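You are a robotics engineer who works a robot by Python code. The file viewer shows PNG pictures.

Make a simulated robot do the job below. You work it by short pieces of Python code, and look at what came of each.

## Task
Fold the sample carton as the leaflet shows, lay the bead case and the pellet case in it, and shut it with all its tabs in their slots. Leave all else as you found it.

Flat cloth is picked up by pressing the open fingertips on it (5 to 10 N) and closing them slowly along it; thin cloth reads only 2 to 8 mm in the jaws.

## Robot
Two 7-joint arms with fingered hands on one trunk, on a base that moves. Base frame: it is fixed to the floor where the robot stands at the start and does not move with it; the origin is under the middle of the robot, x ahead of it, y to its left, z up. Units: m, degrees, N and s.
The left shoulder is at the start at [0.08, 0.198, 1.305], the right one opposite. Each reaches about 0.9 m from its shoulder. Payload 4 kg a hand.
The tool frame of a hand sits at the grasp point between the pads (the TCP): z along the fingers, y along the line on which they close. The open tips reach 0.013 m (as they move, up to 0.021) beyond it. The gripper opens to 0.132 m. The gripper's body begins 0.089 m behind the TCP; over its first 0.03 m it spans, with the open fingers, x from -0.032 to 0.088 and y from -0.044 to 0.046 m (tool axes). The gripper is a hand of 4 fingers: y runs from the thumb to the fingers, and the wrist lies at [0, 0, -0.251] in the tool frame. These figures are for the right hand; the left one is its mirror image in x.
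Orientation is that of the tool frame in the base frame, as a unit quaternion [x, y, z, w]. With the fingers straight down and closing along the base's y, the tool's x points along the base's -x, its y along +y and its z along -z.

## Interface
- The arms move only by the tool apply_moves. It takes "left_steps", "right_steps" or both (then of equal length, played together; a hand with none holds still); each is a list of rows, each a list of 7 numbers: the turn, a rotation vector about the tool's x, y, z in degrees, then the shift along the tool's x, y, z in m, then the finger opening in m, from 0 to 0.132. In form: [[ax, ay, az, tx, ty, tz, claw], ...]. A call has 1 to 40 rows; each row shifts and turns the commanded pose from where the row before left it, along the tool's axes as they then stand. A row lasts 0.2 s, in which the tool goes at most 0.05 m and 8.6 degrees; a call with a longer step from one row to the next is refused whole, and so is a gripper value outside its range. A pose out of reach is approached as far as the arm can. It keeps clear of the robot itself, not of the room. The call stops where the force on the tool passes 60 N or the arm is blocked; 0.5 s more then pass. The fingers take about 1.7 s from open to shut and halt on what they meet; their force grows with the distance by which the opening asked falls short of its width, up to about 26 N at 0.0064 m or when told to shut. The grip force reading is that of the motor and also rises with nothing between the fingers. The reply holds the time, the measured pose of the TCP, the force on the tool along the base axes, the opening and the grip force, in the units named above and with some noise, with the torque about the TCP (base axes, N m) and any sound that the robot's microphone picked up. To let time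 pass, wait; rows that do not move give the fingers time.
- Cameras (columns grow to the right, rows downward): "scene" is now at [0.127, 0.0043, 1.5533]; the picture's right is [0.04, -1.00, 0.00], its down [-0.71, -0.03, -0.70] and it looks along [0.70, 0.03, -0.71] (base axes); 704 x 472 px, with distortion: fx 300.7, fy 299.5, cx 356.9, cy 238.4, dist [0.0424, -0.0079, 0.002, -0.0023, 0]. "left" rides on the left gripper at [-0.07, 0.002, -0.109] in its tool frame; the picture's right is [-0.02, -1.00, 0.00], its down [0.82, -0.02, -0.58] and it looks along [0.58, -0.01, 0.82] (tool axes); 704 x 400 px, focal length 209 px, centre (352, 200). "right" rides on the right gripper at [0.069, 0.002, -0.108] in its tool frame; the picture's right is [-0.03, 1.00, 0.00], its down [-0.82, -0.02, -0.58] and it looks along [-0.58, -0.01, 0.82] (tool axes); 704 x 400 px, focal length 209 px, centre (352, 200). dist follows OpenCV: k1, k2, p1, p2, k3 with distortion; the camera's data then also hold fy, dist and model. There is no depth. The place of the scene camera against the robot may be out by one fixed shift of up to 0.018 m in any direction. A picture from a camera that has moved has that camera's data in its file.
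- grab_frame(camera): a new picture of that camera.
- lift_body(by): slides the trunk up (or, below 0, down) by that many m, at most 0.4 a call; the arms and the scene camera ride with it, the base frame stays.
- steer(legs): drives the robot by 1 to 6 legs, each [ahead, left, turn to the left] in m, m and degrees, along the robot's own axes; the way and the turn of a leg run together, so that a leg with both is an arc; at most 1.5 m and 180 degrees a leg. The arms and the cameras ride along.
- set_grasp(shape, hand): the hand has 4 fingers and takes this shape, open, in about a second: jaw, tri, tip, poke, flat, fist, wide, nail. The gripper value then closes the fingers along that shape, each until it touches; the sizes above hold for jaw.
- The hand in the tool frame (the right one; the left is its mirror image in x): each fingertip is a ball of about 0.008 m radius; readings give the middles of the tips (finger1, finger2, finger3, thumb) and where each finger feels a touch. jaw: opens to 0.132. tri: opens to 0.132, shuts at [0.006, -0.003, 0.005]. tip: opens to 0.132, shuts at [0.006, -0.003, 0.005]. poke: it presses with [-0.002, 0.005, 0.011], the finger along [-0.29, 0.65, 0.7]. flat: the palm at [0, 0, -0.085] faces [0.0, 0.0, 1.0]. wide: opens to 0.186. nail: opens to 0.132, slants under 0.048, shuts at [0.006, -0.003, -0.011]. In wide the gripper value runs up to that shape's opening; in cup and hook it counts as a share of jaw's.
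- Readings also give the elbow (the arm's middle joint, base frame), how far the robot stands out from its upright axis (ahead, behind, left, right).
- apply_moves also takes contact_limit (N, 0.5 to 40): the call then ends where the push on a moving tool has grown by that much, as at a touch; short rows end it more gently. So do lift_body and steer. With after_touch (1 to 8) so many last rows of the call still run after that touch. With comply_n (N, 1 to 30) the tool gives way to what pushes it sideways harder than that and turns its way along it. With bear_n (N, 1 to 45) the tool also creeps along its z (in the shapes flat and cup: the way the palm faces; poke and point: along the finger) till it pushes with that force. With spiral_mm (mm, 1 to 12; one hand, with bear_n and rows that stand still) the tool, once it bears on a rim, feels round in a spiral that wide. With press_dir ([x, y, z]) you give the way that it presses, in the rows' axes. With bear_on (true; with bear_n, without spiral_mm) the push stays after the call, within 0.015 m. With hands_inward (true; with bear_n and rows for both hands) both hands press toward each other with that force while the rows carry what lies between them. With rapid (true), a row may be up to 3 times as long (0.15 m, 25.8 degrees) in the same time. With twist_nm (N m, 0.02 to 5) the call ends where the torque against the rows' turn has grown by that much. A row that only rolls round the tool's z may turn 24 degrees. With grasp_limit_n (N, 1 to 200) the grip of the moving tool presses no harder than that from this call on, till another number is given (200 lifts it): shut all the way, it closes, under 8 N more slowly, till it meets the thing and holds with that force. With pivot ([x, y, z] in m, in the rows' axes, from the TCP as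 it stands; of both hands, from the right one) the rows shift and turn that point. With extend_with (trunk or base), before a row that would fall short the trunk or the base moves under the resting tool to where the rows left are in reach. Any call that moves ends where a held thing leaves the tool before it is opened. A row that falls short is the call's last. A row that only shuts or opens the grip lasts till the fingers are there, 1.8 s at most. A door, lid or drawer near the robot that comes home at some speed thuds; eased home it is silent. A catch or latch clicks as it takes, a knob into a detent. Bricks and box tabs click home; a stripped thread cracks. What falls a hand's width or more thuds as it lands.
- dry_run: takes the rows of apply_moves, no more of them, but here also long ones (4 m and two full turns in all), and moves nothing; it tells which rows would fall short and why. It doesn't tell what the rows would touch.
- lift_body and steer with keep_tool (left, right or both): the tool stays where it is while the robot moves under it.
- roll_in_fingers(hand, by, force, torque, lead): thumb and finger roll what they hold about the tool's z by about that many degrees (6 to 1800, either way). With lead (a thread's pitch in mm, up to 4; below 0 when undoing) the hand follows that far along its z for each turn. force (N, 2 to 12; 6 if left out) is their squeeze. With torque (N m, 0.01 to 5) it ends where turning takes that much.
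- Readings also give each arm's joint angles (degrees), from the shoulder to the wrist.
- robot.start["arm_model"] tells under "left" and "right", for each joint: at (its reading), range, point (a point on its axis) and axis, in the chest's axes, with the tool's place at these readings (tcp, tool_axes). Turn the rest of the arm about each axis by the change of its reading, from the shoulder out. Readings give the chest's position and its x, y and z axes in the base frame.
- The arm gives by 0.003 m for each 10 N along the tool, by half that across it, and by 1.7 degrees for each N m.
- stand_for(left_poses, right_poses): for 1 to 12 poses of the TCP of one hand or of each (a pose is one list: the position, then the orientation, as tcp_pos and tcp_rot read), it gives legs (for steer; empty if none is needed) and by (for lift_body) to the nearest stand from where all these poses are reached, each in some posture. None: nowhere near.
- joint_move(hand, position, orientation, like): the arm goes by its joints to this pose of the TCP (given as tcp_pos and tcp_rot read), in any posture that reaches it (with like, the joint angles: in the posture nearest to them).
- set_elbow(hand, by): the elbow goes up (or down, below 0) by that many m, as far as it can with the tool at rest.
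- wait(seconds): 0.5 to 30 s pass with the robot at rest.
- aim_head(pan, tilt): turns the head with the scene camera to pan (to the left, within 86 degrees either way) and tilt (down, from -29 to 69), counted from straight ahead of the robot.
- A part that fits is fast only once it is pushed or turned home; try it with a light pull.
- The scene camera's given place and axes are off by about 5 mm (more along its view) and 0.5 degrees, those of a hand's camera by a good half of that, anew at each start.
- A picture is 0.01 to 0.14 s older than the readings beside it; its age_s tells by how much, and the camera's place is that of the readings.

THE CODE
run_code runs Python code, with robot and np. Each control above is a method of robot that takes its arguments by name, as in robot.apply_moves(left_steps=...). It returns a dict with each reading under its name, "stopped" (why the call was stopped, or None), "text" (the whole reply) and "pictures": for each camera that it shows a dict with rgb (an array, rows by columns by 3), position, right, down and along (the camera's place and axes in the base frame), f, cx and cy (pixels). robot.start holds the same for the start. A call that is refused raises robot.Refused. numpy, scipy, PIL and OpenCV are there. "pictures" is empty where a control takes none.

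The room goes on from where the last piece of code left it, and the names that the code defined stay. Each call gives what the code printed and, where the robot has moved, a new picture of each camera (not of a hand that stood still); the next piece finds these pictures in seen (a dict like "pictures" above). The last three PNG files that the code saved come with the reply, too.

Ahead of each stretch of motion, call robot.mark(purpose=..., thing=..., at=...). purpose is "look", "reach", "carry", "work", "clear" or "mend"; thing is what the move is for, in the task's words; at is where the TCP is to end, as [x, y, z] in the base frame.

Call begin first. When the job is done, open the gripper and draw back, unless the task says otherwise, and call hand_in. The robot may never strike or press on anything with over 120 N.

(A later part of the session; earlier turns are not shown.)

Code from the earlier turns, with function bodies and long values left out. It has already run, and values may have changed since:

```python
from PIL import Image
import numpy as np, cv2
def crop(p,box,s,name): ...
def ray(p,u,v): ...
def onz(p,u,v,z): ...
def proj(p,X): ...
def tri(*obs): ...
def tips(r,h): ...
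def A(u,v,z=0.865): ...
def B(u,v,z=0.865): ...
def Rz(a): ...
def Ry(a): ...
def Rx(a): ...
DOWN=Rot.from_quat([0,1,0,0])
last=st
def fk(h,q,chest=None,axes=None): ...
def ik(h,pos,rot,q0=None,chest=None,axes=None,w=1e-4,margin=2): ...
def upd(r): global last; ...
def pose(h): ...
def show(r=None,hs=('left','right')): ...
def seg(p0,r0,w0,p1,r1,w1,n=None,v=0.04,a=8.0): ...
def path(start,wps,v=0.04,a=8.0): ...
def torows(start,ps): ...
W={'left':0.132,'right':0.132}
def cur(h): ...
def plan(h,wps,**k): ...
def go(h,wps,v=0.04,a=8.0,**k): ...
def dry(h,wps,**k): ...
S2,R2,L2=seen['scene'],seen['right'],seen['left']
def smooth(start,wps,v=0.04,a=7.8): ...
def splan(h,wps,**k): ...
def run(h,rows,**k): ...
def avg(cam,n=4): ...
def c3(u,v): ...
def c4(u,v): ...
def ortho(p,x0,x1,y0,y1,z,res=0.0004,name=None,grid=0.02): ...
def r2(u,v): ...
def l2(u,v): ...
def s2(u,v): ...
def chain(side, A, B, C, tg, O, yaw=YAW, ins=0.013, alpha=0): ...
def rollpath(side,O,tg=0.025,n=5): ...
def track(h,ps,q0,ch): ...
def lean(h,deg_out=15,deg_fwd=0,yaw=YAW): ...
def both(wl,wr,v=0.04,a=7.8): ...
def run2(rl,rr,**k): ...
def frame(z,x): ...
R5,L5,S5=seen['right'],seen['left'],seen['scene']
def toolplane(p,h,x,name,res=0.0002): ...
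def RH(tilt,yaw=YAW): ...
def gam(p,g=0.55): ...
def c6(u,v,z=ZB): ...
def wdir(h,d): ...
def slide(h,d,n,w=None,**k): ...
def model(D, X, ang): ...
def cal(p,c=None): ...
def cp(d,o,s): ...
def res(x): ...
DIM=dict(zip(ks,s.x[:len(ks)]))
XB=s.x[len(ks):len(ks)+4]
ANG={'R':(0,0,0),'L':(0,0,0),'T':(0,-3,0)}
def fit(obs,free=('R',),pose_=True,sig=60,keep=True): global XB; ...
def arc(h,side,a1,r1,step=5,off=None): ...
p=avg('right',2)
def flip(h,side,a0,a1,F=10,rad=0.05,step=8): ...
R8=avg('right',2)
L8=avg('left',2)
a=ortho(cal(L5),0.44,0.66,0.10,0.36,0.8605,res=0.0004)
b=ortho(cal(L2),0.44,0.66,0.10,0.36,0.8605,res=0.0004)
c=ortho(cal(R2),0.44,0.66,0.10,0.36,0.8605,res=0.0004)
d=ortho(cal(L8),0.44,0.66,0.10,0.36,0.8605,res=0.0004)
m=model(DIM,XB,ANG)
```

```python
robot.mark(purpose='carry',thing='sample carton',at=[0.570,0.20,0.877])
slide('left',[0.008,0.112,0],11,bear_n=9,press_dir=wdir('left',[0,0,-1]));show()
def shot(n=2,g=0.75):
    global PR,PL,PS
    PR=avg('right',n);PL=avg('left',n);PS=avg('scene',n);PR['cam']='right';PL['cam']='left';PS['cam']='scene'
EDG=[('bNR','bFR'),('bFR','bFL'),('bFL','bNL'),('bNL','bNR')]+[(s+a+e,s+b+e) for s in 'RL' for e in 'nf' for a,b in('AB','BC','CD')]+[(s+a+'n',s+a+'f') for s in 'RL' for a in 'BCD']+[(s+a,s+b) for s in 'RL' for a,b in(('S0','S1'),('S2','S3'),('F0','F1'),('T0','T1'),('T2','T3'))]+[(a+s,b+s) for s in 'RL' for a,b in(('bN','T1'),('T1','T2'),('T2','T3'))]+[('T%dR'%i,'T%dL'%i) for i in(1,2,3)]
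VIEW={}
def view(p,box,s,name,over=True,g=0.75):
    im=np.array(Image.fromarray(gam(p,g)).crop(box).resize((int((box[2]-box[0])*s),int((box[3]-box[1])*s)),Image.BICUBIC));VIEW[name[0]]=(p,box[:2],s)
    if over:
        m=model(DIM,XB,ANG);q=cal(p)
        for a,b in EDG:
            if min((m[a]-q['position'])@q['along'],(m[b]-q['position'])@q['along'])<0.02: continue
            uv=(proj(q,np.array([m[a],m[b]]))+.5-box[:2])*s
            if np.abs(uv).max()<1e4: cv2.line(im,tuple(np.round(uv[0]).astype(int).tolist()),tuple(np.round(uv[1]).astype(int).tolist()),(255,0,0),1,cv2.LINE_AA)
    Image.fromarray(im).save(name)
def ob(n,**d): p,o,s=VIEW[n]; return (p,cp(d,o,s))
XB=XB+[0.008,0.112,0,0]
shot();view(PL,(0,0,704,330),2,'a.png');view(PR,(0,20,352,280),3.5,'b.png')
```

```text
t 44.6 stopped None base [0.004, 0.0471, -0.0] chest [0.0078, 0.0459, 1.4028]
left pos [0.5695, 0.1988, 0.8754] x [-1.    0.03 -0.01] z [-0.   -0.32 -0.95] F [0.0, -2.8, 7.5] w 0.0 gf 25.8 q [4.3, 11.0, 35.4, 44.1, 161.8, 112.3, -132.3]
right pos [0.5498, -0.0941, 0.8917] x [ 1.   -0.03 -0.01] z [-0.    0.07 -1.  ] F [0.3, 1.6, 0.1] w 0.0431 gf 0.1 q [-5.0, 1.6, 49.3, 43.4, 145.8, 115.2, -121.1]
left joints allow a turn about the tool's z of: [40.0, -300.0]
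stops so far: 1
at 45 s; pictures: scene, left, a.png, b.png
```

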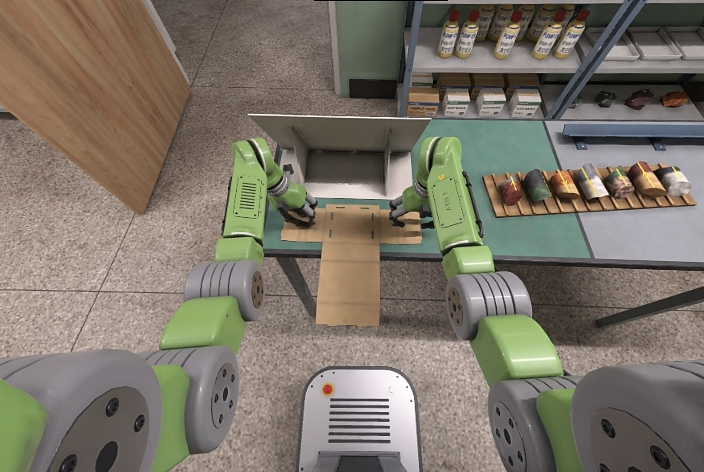

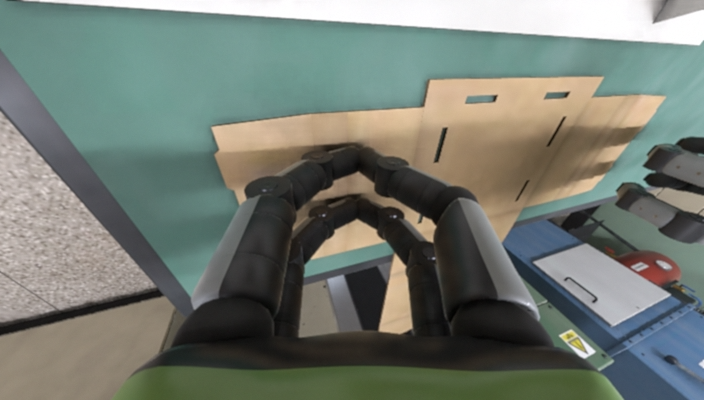

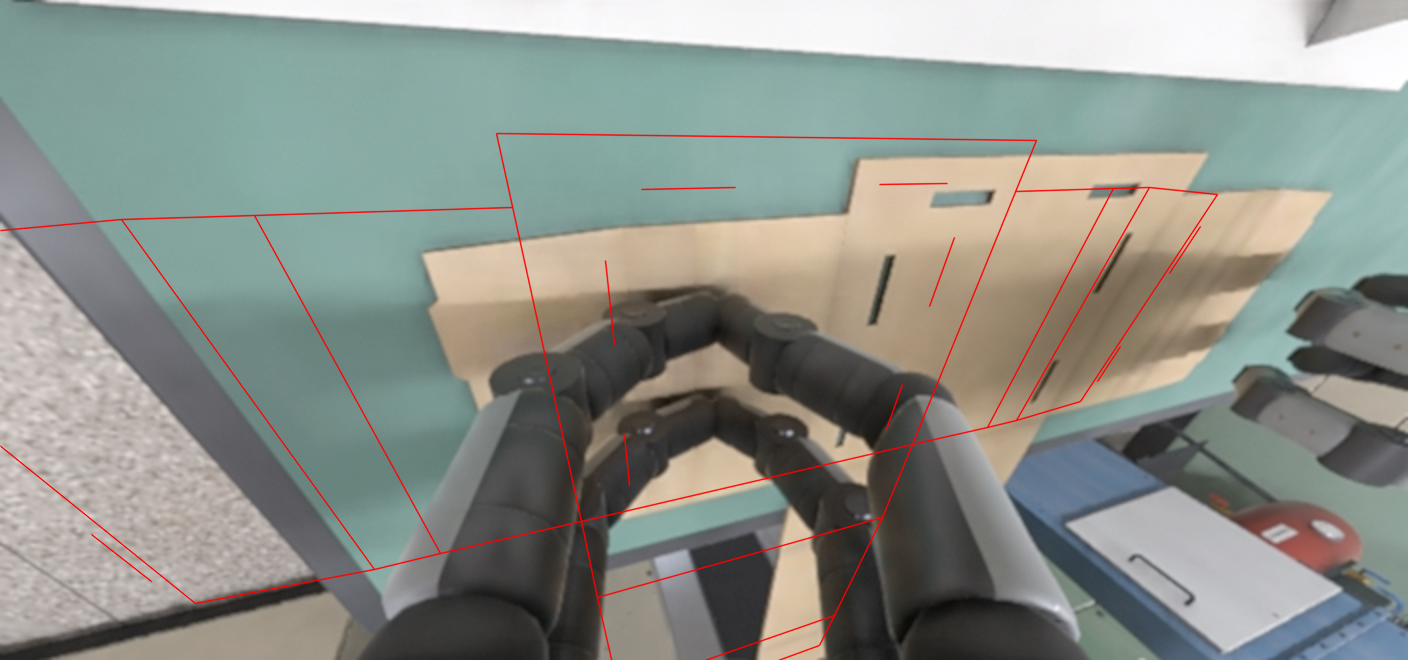

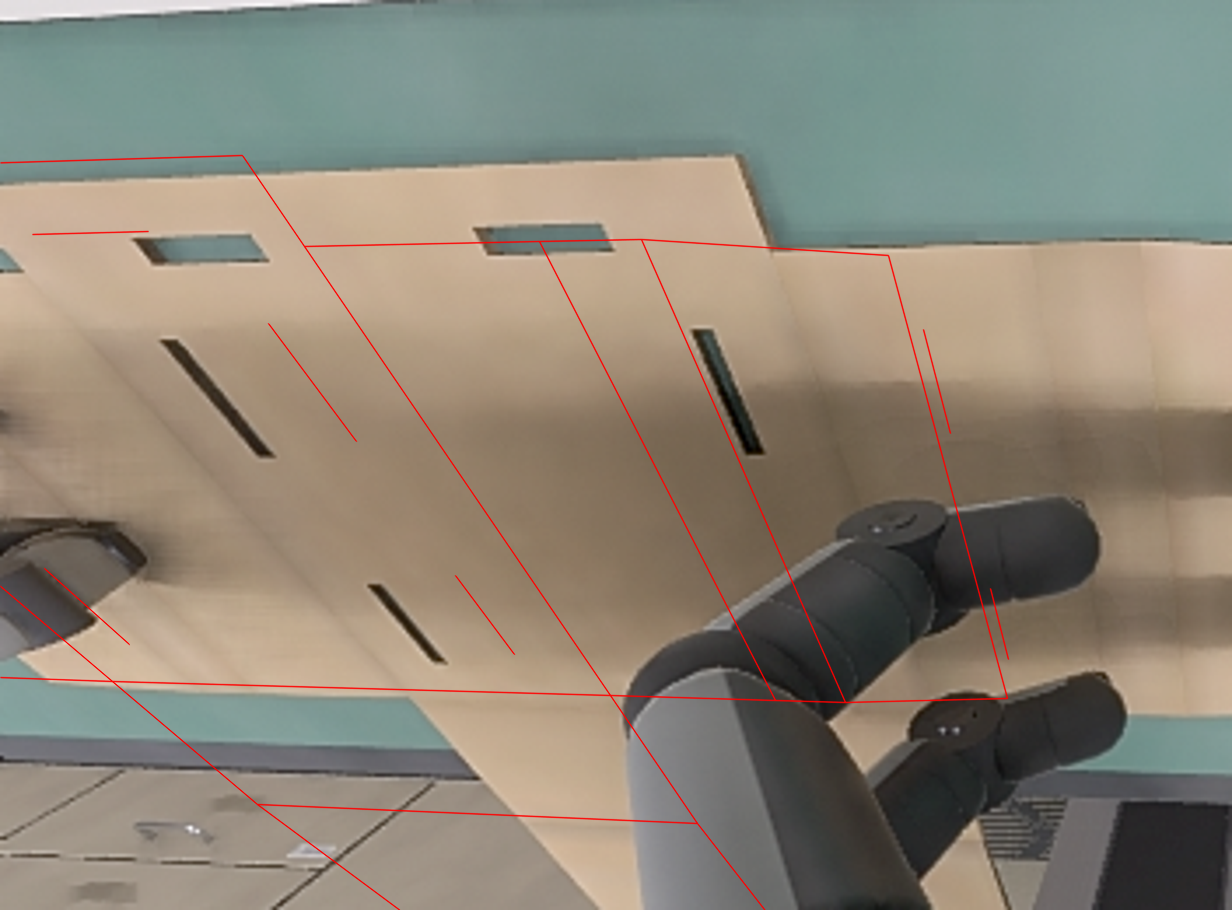

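```python
XB=XB-[0.008,0.095,0,0]
fit([ob('a',bFL=(859,159),bFR=(1208,153),LAf=(847,213),LDf=(423,254),RDf=(1333,191),LS3=(890,256),LS2=(873,324),RS3=(1130,235),RS2=(1096,291)),
     ob('b',bFR=(735,156),RAf=(770,250),RS3=(703,330),RS2=(756,454),LS3=(168,340),LS2=(268,457),LS1=(374,585),LS0=(440,662),bNL=(409,697))],free=())
m=model(DIM,XB,ANG);print(m['LT1'],m['LT2'],m['RAn'],m['RAf'])
def BP(u,v,z): return np.array([XB[0],XB[1],0])+Rz(XB[2]).apply([u,v,0])+[0,0,z]
def LH(tilt,yaw=None): return Rz(XB[2] if yaw is None else yaw)*Rx(tilt)*DOWN   # left hand, camera ahead, tilt>0: wrist toward -y (inward)
robot.mark(purpose='reach',thing='sample carton',at=list(BP(0.056,-0.02,0.88)))
upd(robot.set_grasp(shape='jaw',hand='right'));W['right']=0.132
wr=[(BP(0.056,-0.02,0.884),RH(0,XB[2]),0.132)]
wl=[([0.569,0.23,0.895],LH(-18,-1.7),0.02),([0.569,0.32,0.893],LH(-19,-1.7),0.06),([0.569,0.347,0.868],LH(-19,-1.7),0.07)]
rl,rr=both(wl,wr,v=0.025);t=robot.dry_run(left_steps=rl,right_steps=rr)['text'];print(len(rl),t.split('\n')[0])
if 'fall short' not in t:
    run2(rl,rr)
    p,_=pose('right');go('right',[([p[0],p[1],0.868],None,None,5)],contact_limit=4);show();print(tips(last,'right'),tips(last,'left'))
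```

```text
pose [ 0.4961 -0.006  -1.2181  0.8622] {} rms 0.87
[0.5397 0.2696 0.8622] [0.5777 0.2688 0.8622] [ 0.4961 -0.006   0.8622] [ 0.6086 -0.0084  0.8622]
7 every row is in reach
t 49.8 stopped stopped in row 5 (right hand): the force on the tool changed by as much as was asked; the commanded pose now lies on the row's line, as far along as the tool got base [0.004, 0.0471, -0.0] chest [0.0103, 0.0463, 1.4027]
left pos [0.5673, 0.3479, 0.8645] x [-1.    0.03  0.01] z [-0.01 -0.32 -0.95] F [0.4, -0.4, 0.7] w 0.0698 gf 0.0 q [20.8, 21.3, 29.6, 34.0, 160.0, 112.7, -149.8]
right pos [0.5516, -0.0269, 0.8757] x [ 1.   -0.02 -0.  ] z [-0. -0. -1.] F [0.2, 0.0, 1.3] w 0.1315 gf 0.2 q [-15.0, 7.1, 43.5, 40.8, 143.7, 111.4, -110.3]
right_touch: [[0.0184, 0.0735, 0.0128], -, [-0.0182, -0.074, 0.013], [0.0186, -0.0739, 0.012]]
right joints allow a turn about the tool's z of: [280.0, -60.0]
stops so far: 1
stopped in row 5 (right hand): the force on the tool changed by as much as was asked; the commanded pose now lies on the row's line, as far along as the tool got
[[ 0.5683 -0.1011  0.8711]
 [ 0.5323 -0.1007  0.8707]
 [ 0.5348  0.0478  0.8707]
 [ 0.5717  0.0475  0.8709]] [[0.5867 0.3868 0.846 ]
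 [0.5503 0.3876 0.8446]
 [0.5478 0.3056 0.8735]
 [0.5836 0.3047 0.8733]]
at 50 s; pictures: scene, right, left
```

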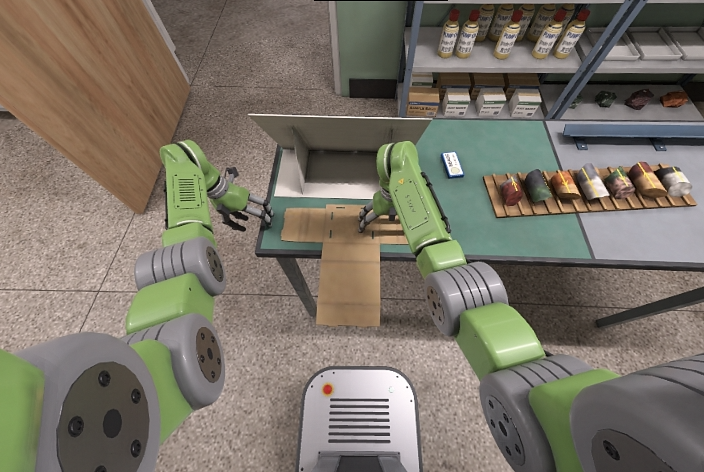

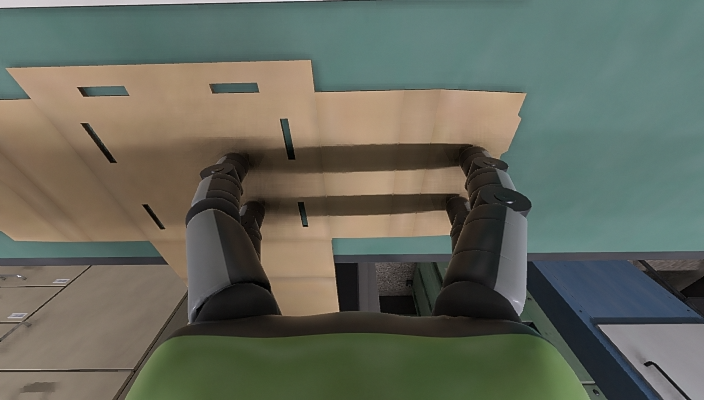

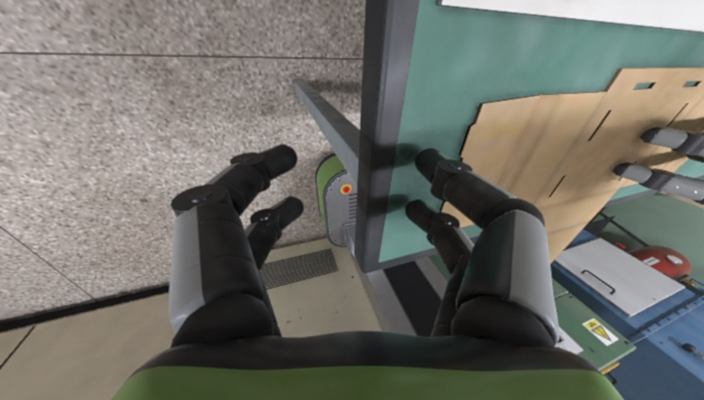

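```python
robot.mark(purpose='carry',thing='sample carton',at=[0.559,0.066,0.875])
N=9
rr=[[0,0,0,*wdir('right',[0,0,-0.003]),0.132]]+[[0,0,0,*wdir('right',np.array([0.007,0.093,0])/N),0.132]]*N
rl=[[0,0,0,*wdir('left',[0,0,0.0035]),0.07]]+[[0,0,0,0,0,0,0.07]]*N
run2(rl,rr);show();print(tips(last,'left'))
XB=XB+[0.007,0.093,0,0]
shot();view(PL,(200,0,704,330),2.6,'a.png');view(PR,(0,20,560,280),2.4,'b.png')
```

```text
t 52.2 stopped None base [0.004, 0.0471, -0.0] chest [0.0091, 0.0464, 1.4021]
left pos [0.5667, 0.349, 0.8686] x [-1.    0.03  0.01] z [-0.01 -0.32 -0.95] F [0.2, -0.1, -0.7] w 0.0698 gf 0.1 q [20.9, 20.8, 30.4, 34.3, 159.6, 113.5, -150.1]
right pos [0.5578, 0.066, 0.8747] x [ 1.   -0.02 -0.  ] z [-0.  0. -1.] F [-0.5, -2.4, 6.0] w 0.1311 gf 0.0 q [-24.7, 20.1, 33.5, 34.3, 146.1, 106.6, -98.1]
right_touch: [[0.0178, 0.0733, 0.0127], [-0.0175, 0.0728, 0.0116], [-0.0179, -0.0737, 0.0121], [0.018, -0.0739, 0.0118]]
left joints allow a turn about the tool's z of: [20.0, -320.0]
right joints allow a turn about the tool's z of: [270.0, -80.0]
stops so far: 1
[[0.5861 0.3879 0.8501]
 [0.5497 0.3887 0.8487]
 [0.5472 0.3067 0.8776]
 [0.583  0.3058 0.8774]]
at 52 s; pictures: scene, right, left, a.png, b.png
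```

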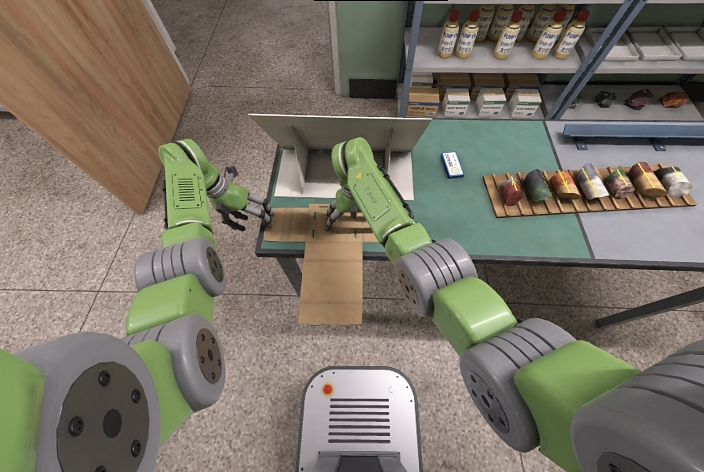

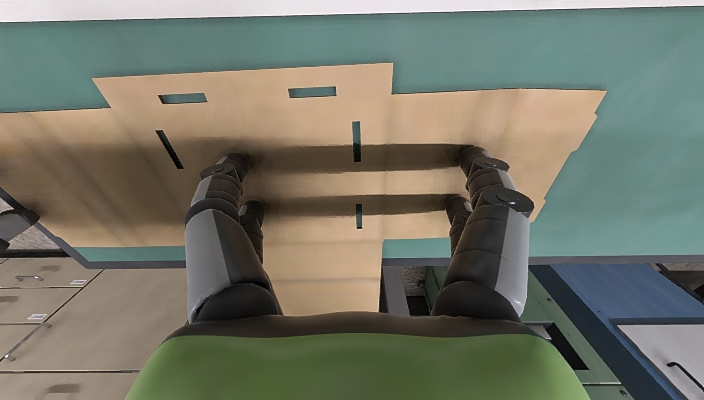

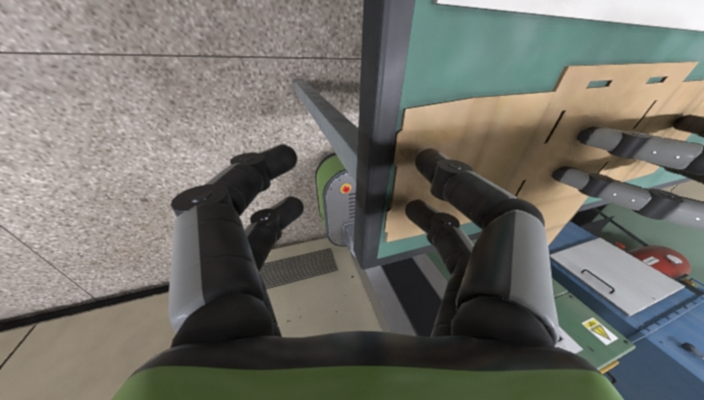

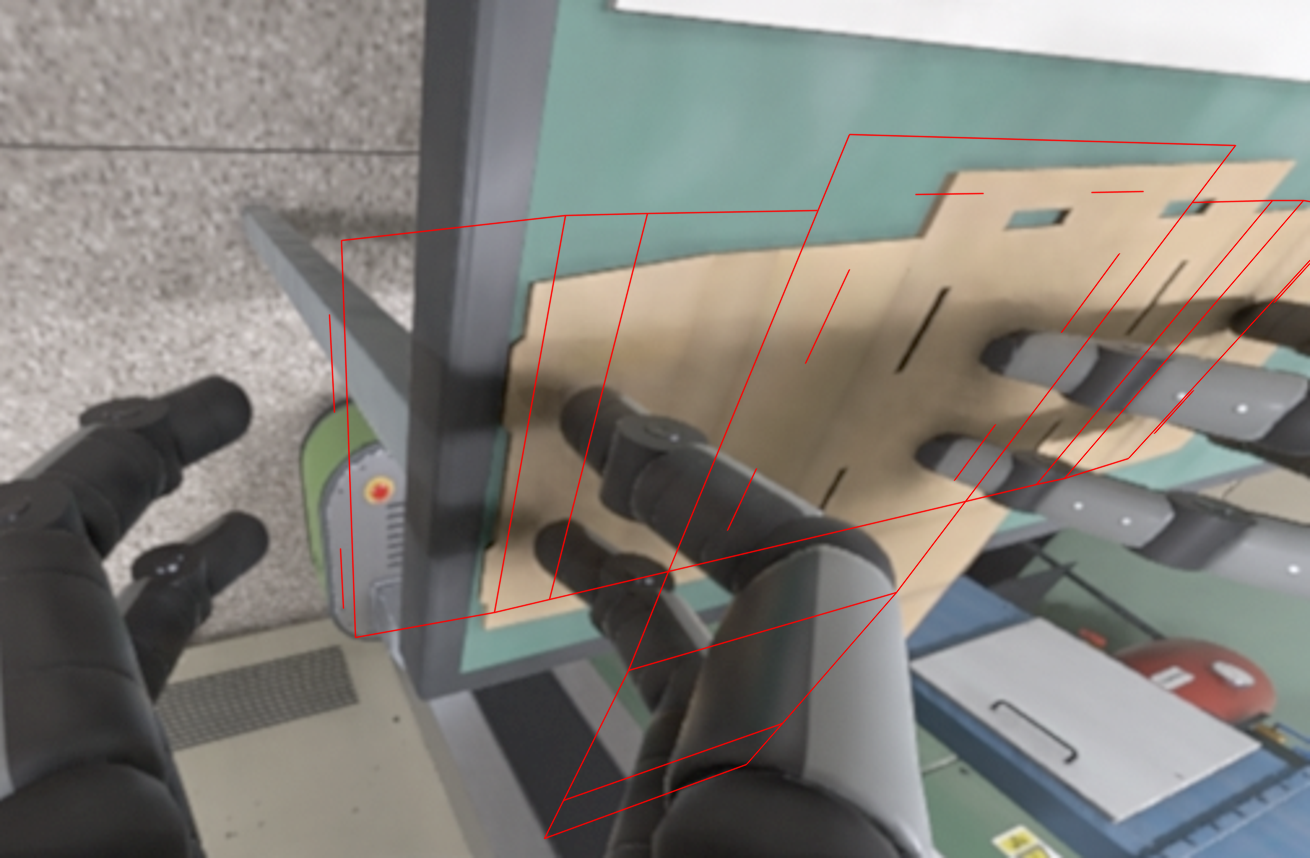

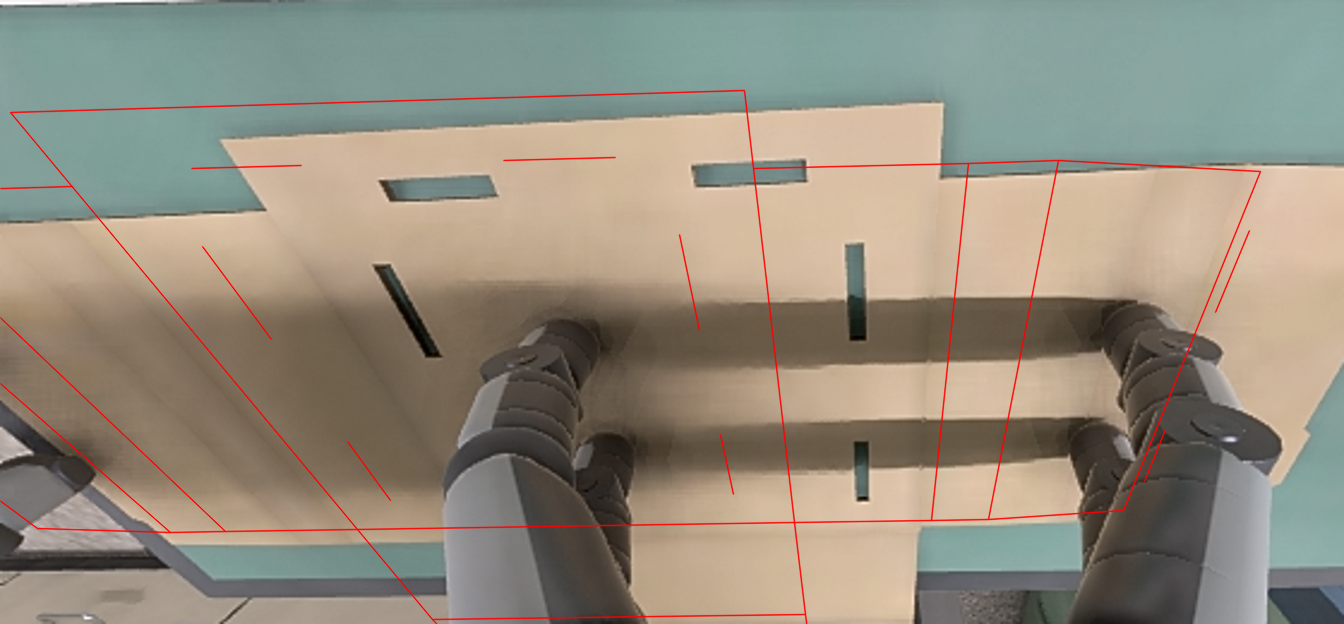

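```python
XB=XB-[0.007,0.04,0,0]
fit([ob('a',bFL=(958,173),bFR=(1296,160),LAf=(925,238),LDf=(533,284),LDn=(486,629),LS3=(946,289),LS2=(899,371),RS3=(1185,261)),
     ob('b',bFR=(943,102),bFL=(221,140),LAf=(267,211),RAf=(941,179),RS3=(854,244),RS2=(858,339),RS1=(861,442),RS0=(863,500),LS3=(382,265),LS2=(433,356),bNR=(918,527))],free=())
m=model(DIM,XB,ANG);print(m['LT1'],m['LT2'],m['RT1'],m['RT2'])
tg=BP(0.056,-0.1183-0.011+0.074,0.8745);Rh=RH(1,XB[2]);p,_=pose('right')
robot.mark(purpose='mend',thing='sample carton',at=list(tg))
run('right',splan('right',[(p+[0,-0.01,0.012],None,None),(tg+[0,0.003,0.012],Rh,None),(tg+[0,0,0.004],Rh,None)],v=0.025))
go('right',[(tg+[0,0,-0.005],None,None,4)],contact_limit=5);show(hs=['right']);print(tips(last,'right'))
need=0.362-(m['LT1'][1]+m['LT2'][1])/2;print(need)
```

```text
pose [0.4991 0.0426 0.0675 0.8622] {} rms 0.69
[0.5365 0.3191 0.8622] [0.5745 0.3192 0.8622] [ 0.537  -0.0757  0.8622] [ 0.575  -0.0757  0.8622]
t 54.8 stopped stopped in row 4 (right hand): the force on the tool changed by as much as was asked; the commanded pose now lies on the row's line, as far along as the tool got base [0.004, 0.0471, -0.0] chest [0.0096, 0.0473, 1.4025]
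right pos [0.5552, -0.0123, 0.8756] x [1.   0.   0.01] z [ 0.01 -0.01 -1.  ] F [-0.8, 0.7, 2.6] w 0.1317 gf 0.0 q [-16.9, 9.3, 41.7, 40.0, 143.5, 110.6, -108.9]
right_touch: [-, -, [-0.0184, -0.0745, 0.0119], [0.0183, -0.0746, 0.0119]]
right joints allow a turn about the tool's z of: [280.0, -70.0]
stops so far: 1
stopped in row 4 (right hand): the force on the tool changed by as much as was asked; the commanded pose now lies on the row's line, as far along as the tool got
[[ 0.5731 -0.0862  0.8717]
 [ 0.5371 -0.0864  0.871 ]
 [ 0.5365  0.0618  0.8699]
 [ 0.5735  0.0609  0.8693]]
0.042848059225842505
at 55 s; pictures: scene, right
```

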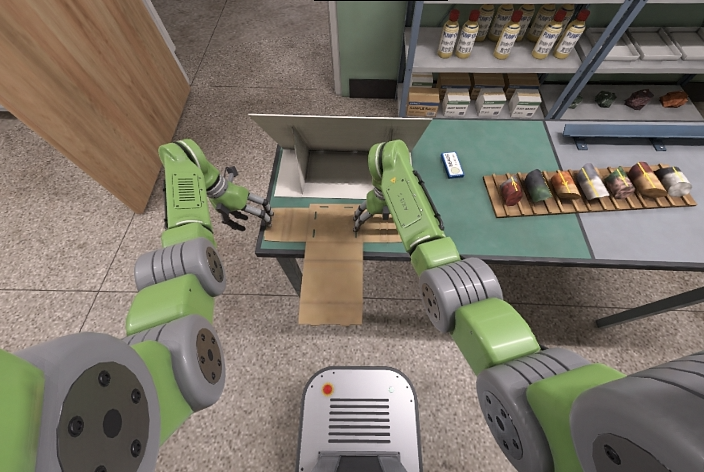

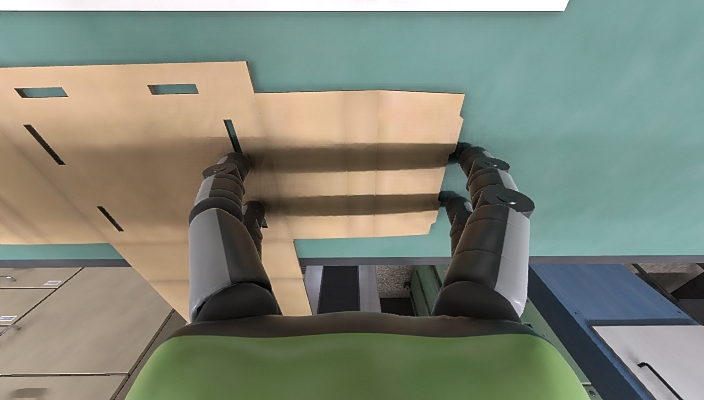

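```python
robot.mark(purpose='carry',thing='sample carton',at=[0.557,0.032,0.873])
N=5;rot=np.degrees((pose('right')[1].inv()*Rx(1.3)*pose('right')[1]).as_rotvec())
rows=[[*map(float,rot),*wdir('right',[0,0,-0.0022]),0.132]]+[[0,0,0,*wdir('right',np.array([0.003,0.044,0])/N),0.132]]*N
upd(robot.apply_moves(right_steps=rows,bear_n=6));show();print(tips(last,'right'),tips(last,'left'))
XB=XB+[0.003,0.044,0,0]
shot();view(PL,(200,0,704,330),2.6,'a.png');view(PR,(0,20,560,280),2.4,'b.png')
```

```text
t 56.5 stopped None base [0.004, 0.0471, -0.0] chest [0.0092, 0.0471, 1.4025]
left pos [0.5667, 0.349, 0.8685] x [-1.    0.03  0.01] z [-0.01 -0.32 -0.95] F [-0.5, -0.1, 0.4] w 0.0698 gf 0.0 q [20.9, 20.9, 30.3, 34.3, 159.6, 113.5, -150.1]
right pos [0.5595, 0.031, 0.874] x [ 1.   -0.    0.01] z [ 0.01  0.01 -1.  ] F [0.5, -2.4, 5.5] w 0.1318 gf 0.1 q [-21.0, 14.8, 37.2, 37.5, 145.7, 107.9, -103.5]
right_touch: [-, -, [-0.0179, -0.0735, 0.0117], [0.0179, -0.0735, 0.013]]
right joints allow a turn about the tool's z of: [280.0, -70.0]
stops so far: 1
[[ 0.5774 -0.0429  0.869 ]
 [ 0.5414 -0.0431  0.8682]
 [ 0.5417  0.1057  0.8682]
 [ 0.578   0.1047  0.8696]] [[0.5861 0.3879 0.85  ]
 [0.5497 0.3887 0.8486]
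 [0.5472 0.3067 0.8775]
 [0.583  0.3058 0.8773]]
at 56 s; pictures: scene, right, a.png, b.png
```

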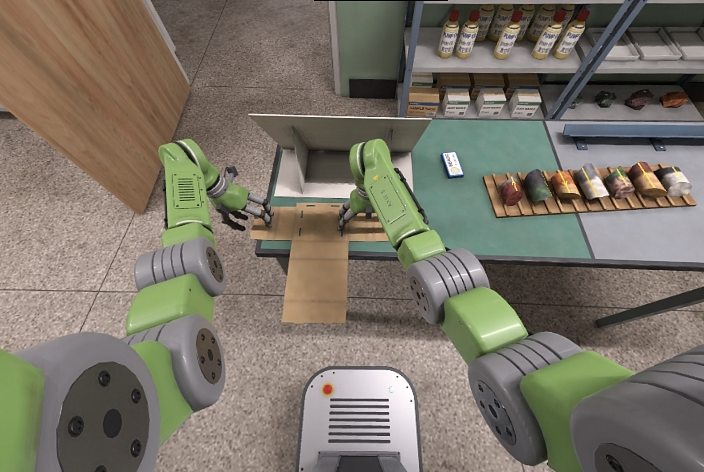

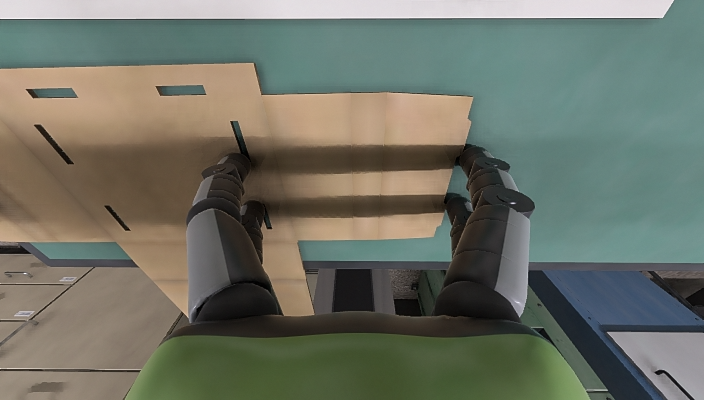

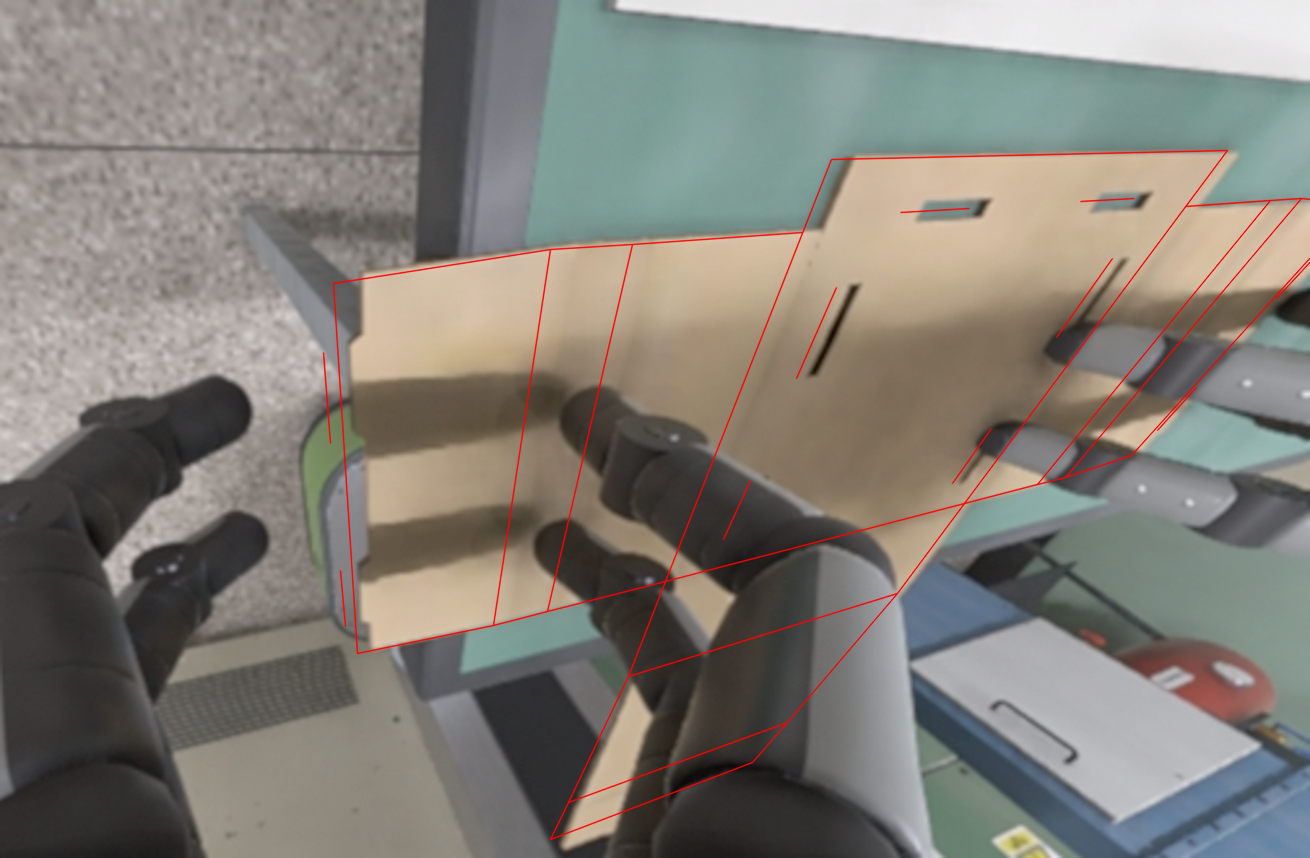

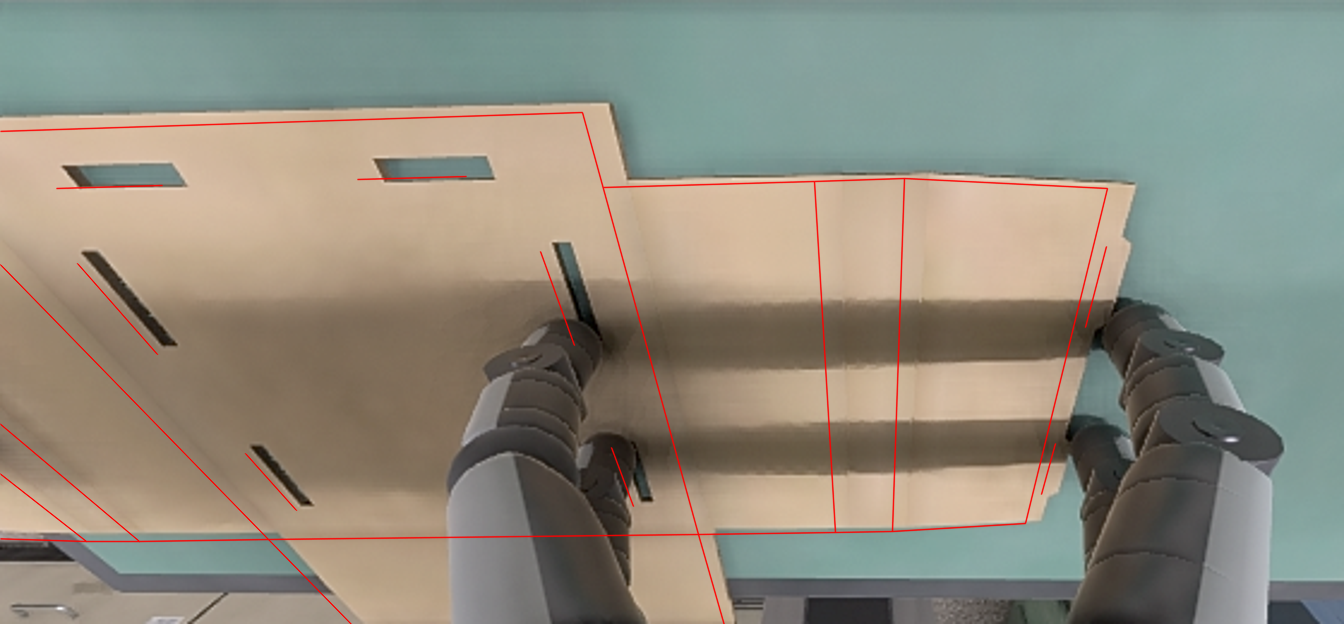

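```python
fit([ob('a',bFL=(853,158),bFR=(1239,152),LAf=(822,232),LDf=(364,273),LDn=(372,649),LS3=(854,286),LS2=(812,376),RS3=(1124,259)),
     ob('b',bFR=(608,103),RAf=(627,180),RS3=(562,243),RS0=(646,500),LS3=(90,252),LS2=(169,345),LS1=(257,446),LS0=(306,505),bNR=(715,535),RDf=(1135,184),RDn=(1042,519))],free=())
robot.mark(purpose='work',thing='sample carton',at=[0.56,0.28,0.95])
upd(robot.apply_moves(right_steps=[[0,0,0,0,0,0,0.132]]*3,bear_n=14,bear_on=True))
def HR(h,tilt): return LH(tilt) if h=='left' else RH(tilt,XB[2])
def WP(h,s,z,u=0.056):
    # s: inward from the wing's base crease, z: above the hinge
    return BP(u,DIM['Wd']-s if h=='left' else s,0.8615+z)
def ballpose(h,s,z,tilt,w,which='outer'):
    r=HR(h,tilt);off=np.array([0,(1 if which=='outer' else -1)*(w/2+0.008),0.005])
    if which=='mid': off[1]=0
    return WP(h,s,z)-r.apply(off),r,w
def wingball(phi,rb,d=0.0093):
    a=np.radians(phi);return -rb*np.cos(a)-d*np.sin(a), rb*np.sin(a)-d*np.cos(a)
wps=[ballpose('left',-0.117,-0.0125,-19,0.07)]+[ballpose('left',*wingball(ph,rb),tl,w) for ph,rb,tl,w in((10,0.110,-19,0.07),(25,0.103,-19,0.066),(40,0.097,-18,0.058),(55,0.092,-14,0.048))]
print([w[0] for w in wps])
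rows=splan('left',wps,v=0.012);t=robot.dry_run(left_steps=rows)['text'];print(len(rows),t.split('\n')[0])
if 'fall short' not in t:
    run('left',rows);show();ANG['L']=(48,6,5)
    shot();view(PL,(150,0,704,330),2.4,'a.png');view(PR,(0,20,400,330),3,'b.png')
```

```text
pose [ 0.503   0.0812 -0.0231  0.8622] {} rms 1.27
[array([0.5591, 0.3174, 0.8677]), array([0.5591, 0.3103, 0.8902]), array([0.5591, 0.2995, 0.9147]), array([0.5591, 0.286 , 0.9329]), array([0.5591, 0.2699, 0.9441])]
11 every row is in reach
t 60.4 stopped None base [0.004, 0.0471, -0.0] chest [0.0071, 0.046, 1.4021]
left pos [0.558, 0.2697, 0.9451] x [-1.   -0.   -0.01] z [ 0.01 -0.24 -0.97] F [-0.5, 0.7, -0.5] w 0.049 gf 0.1 q [10.5, 4.9, 48.7, 47.6, 147.8, 129.3, -143.8]
right pos [0.559, 0.032, 0.8731] x [1.   0.   0.01] z [ 0.01  0.01 -1.  ] F [-0.8, -3.3, 13.7] w 0.1306 gf 0.0 q [-20.9, 15.1, 36.7, 37.5, 146.3, 107.3, -103.4]
left_touch: [[-0.0176, 0.0289, 0.0047], [0.018, 0.0294, 0.004], -, -]
right_still pressing with: 14
right_touch: [[0.0195, 0.0707, 0.0105], [-0.019, 0.0734, 0.0115], [-0.0191, -0.0771, 0.0103], [0.0185, -0.0754, 0.0112]]
left joints allow a turn about the tool's z of: [30.0, -320.0]
stops so far: 1
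at 61 s; pictures: scene, left, a.png, b.png
```

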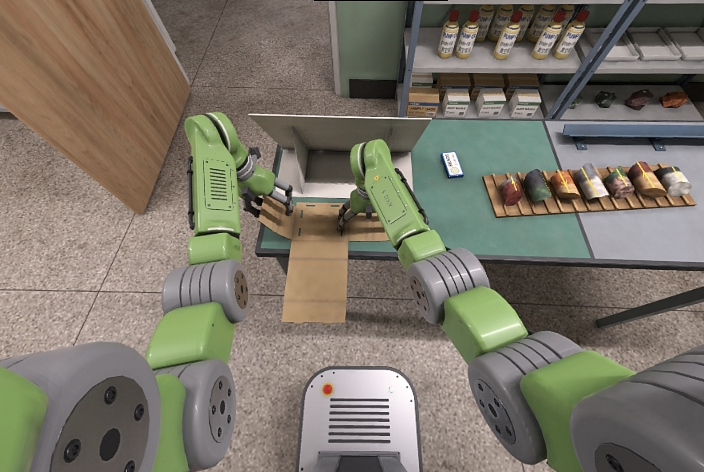

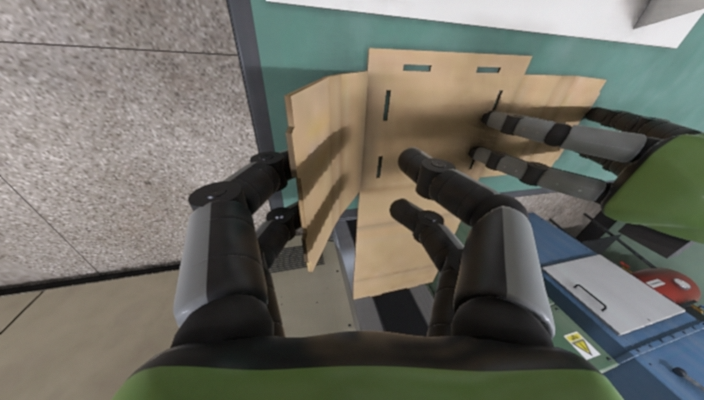

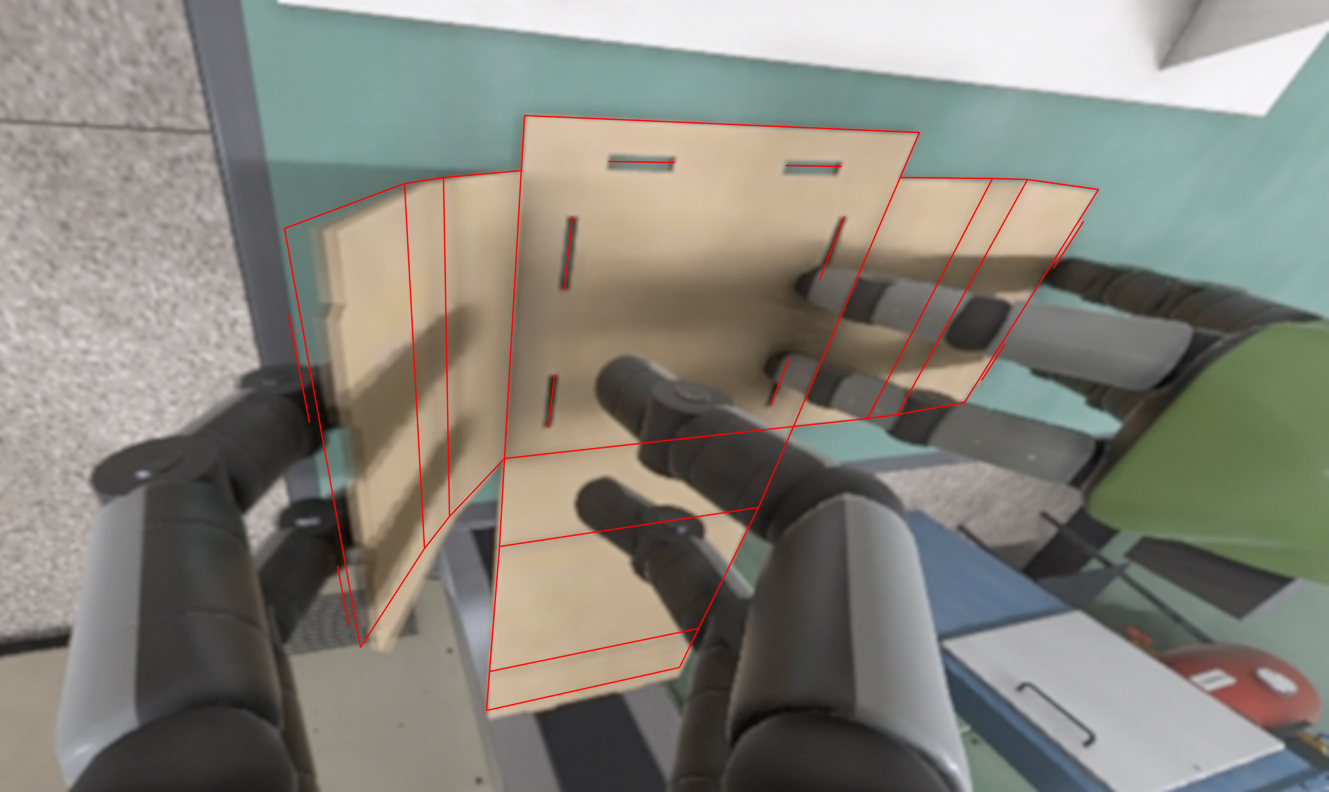

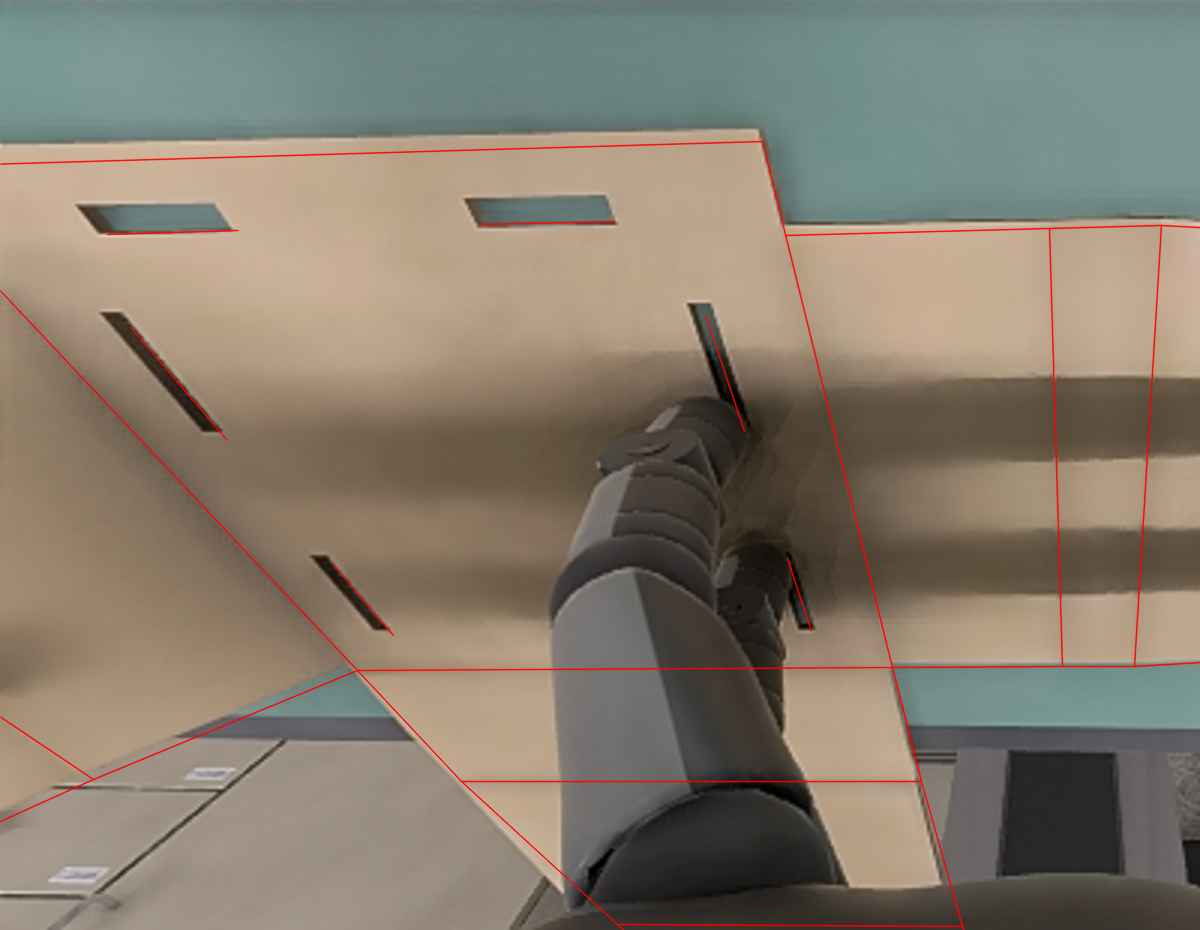

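```python
shot(3);view(PL,(230,30,450,300),4.5,'a.png',over=False);view(PS,(230,170,400,280),7,'b.png',over=False)
r=upd(robot.wait(seconds=0.6));show(hs=['left']);print(last['left_fingertips'],last['left_wrist_torque'])
```

```text
t 61.5 stopped None base [0.004, 0.0471, -0.0] chest [0.007, 0.0459, 1.4021]
left pos [0.5578, 0.2697, 0.9451] x [-1.   -0.   -0.01] z [ 0.01 -0.25 -0.97] F [0.2, 1.4, 0.1] w 0.047 gf 0.1 q [10.5, 4.9, 48.7, 47.6, 147.9, 129.3, -143.9]
left_mean force: [0.3, 1.0, 0.12]
left_touch: [[-0.0185, 0.0225, 0.003], [0.0179, 0.0238, 0.002], -, -]
right_mean force: [-0.65, -2.47, 13.13]
right_still pressing with: 14
right_touch: [[0.0187, 0.0705, 0.0101], [-0.0196, 0.0723, 0.0116], [-0.0189, -0.0746, 0.0113], [0.0185, -0.0761, 0.0109]]
stops so far: 1
[[-0.0181, 0.0307, 0.0044], [0.0181, 0.0313, 0.0052], [0.0178, -0.0316, 0.0055], [-0.0181, -0.0316, 0.0066]] [0.01, 0.02, -0.01]
at 61 s; pictures: scene, a.png, b.png
```

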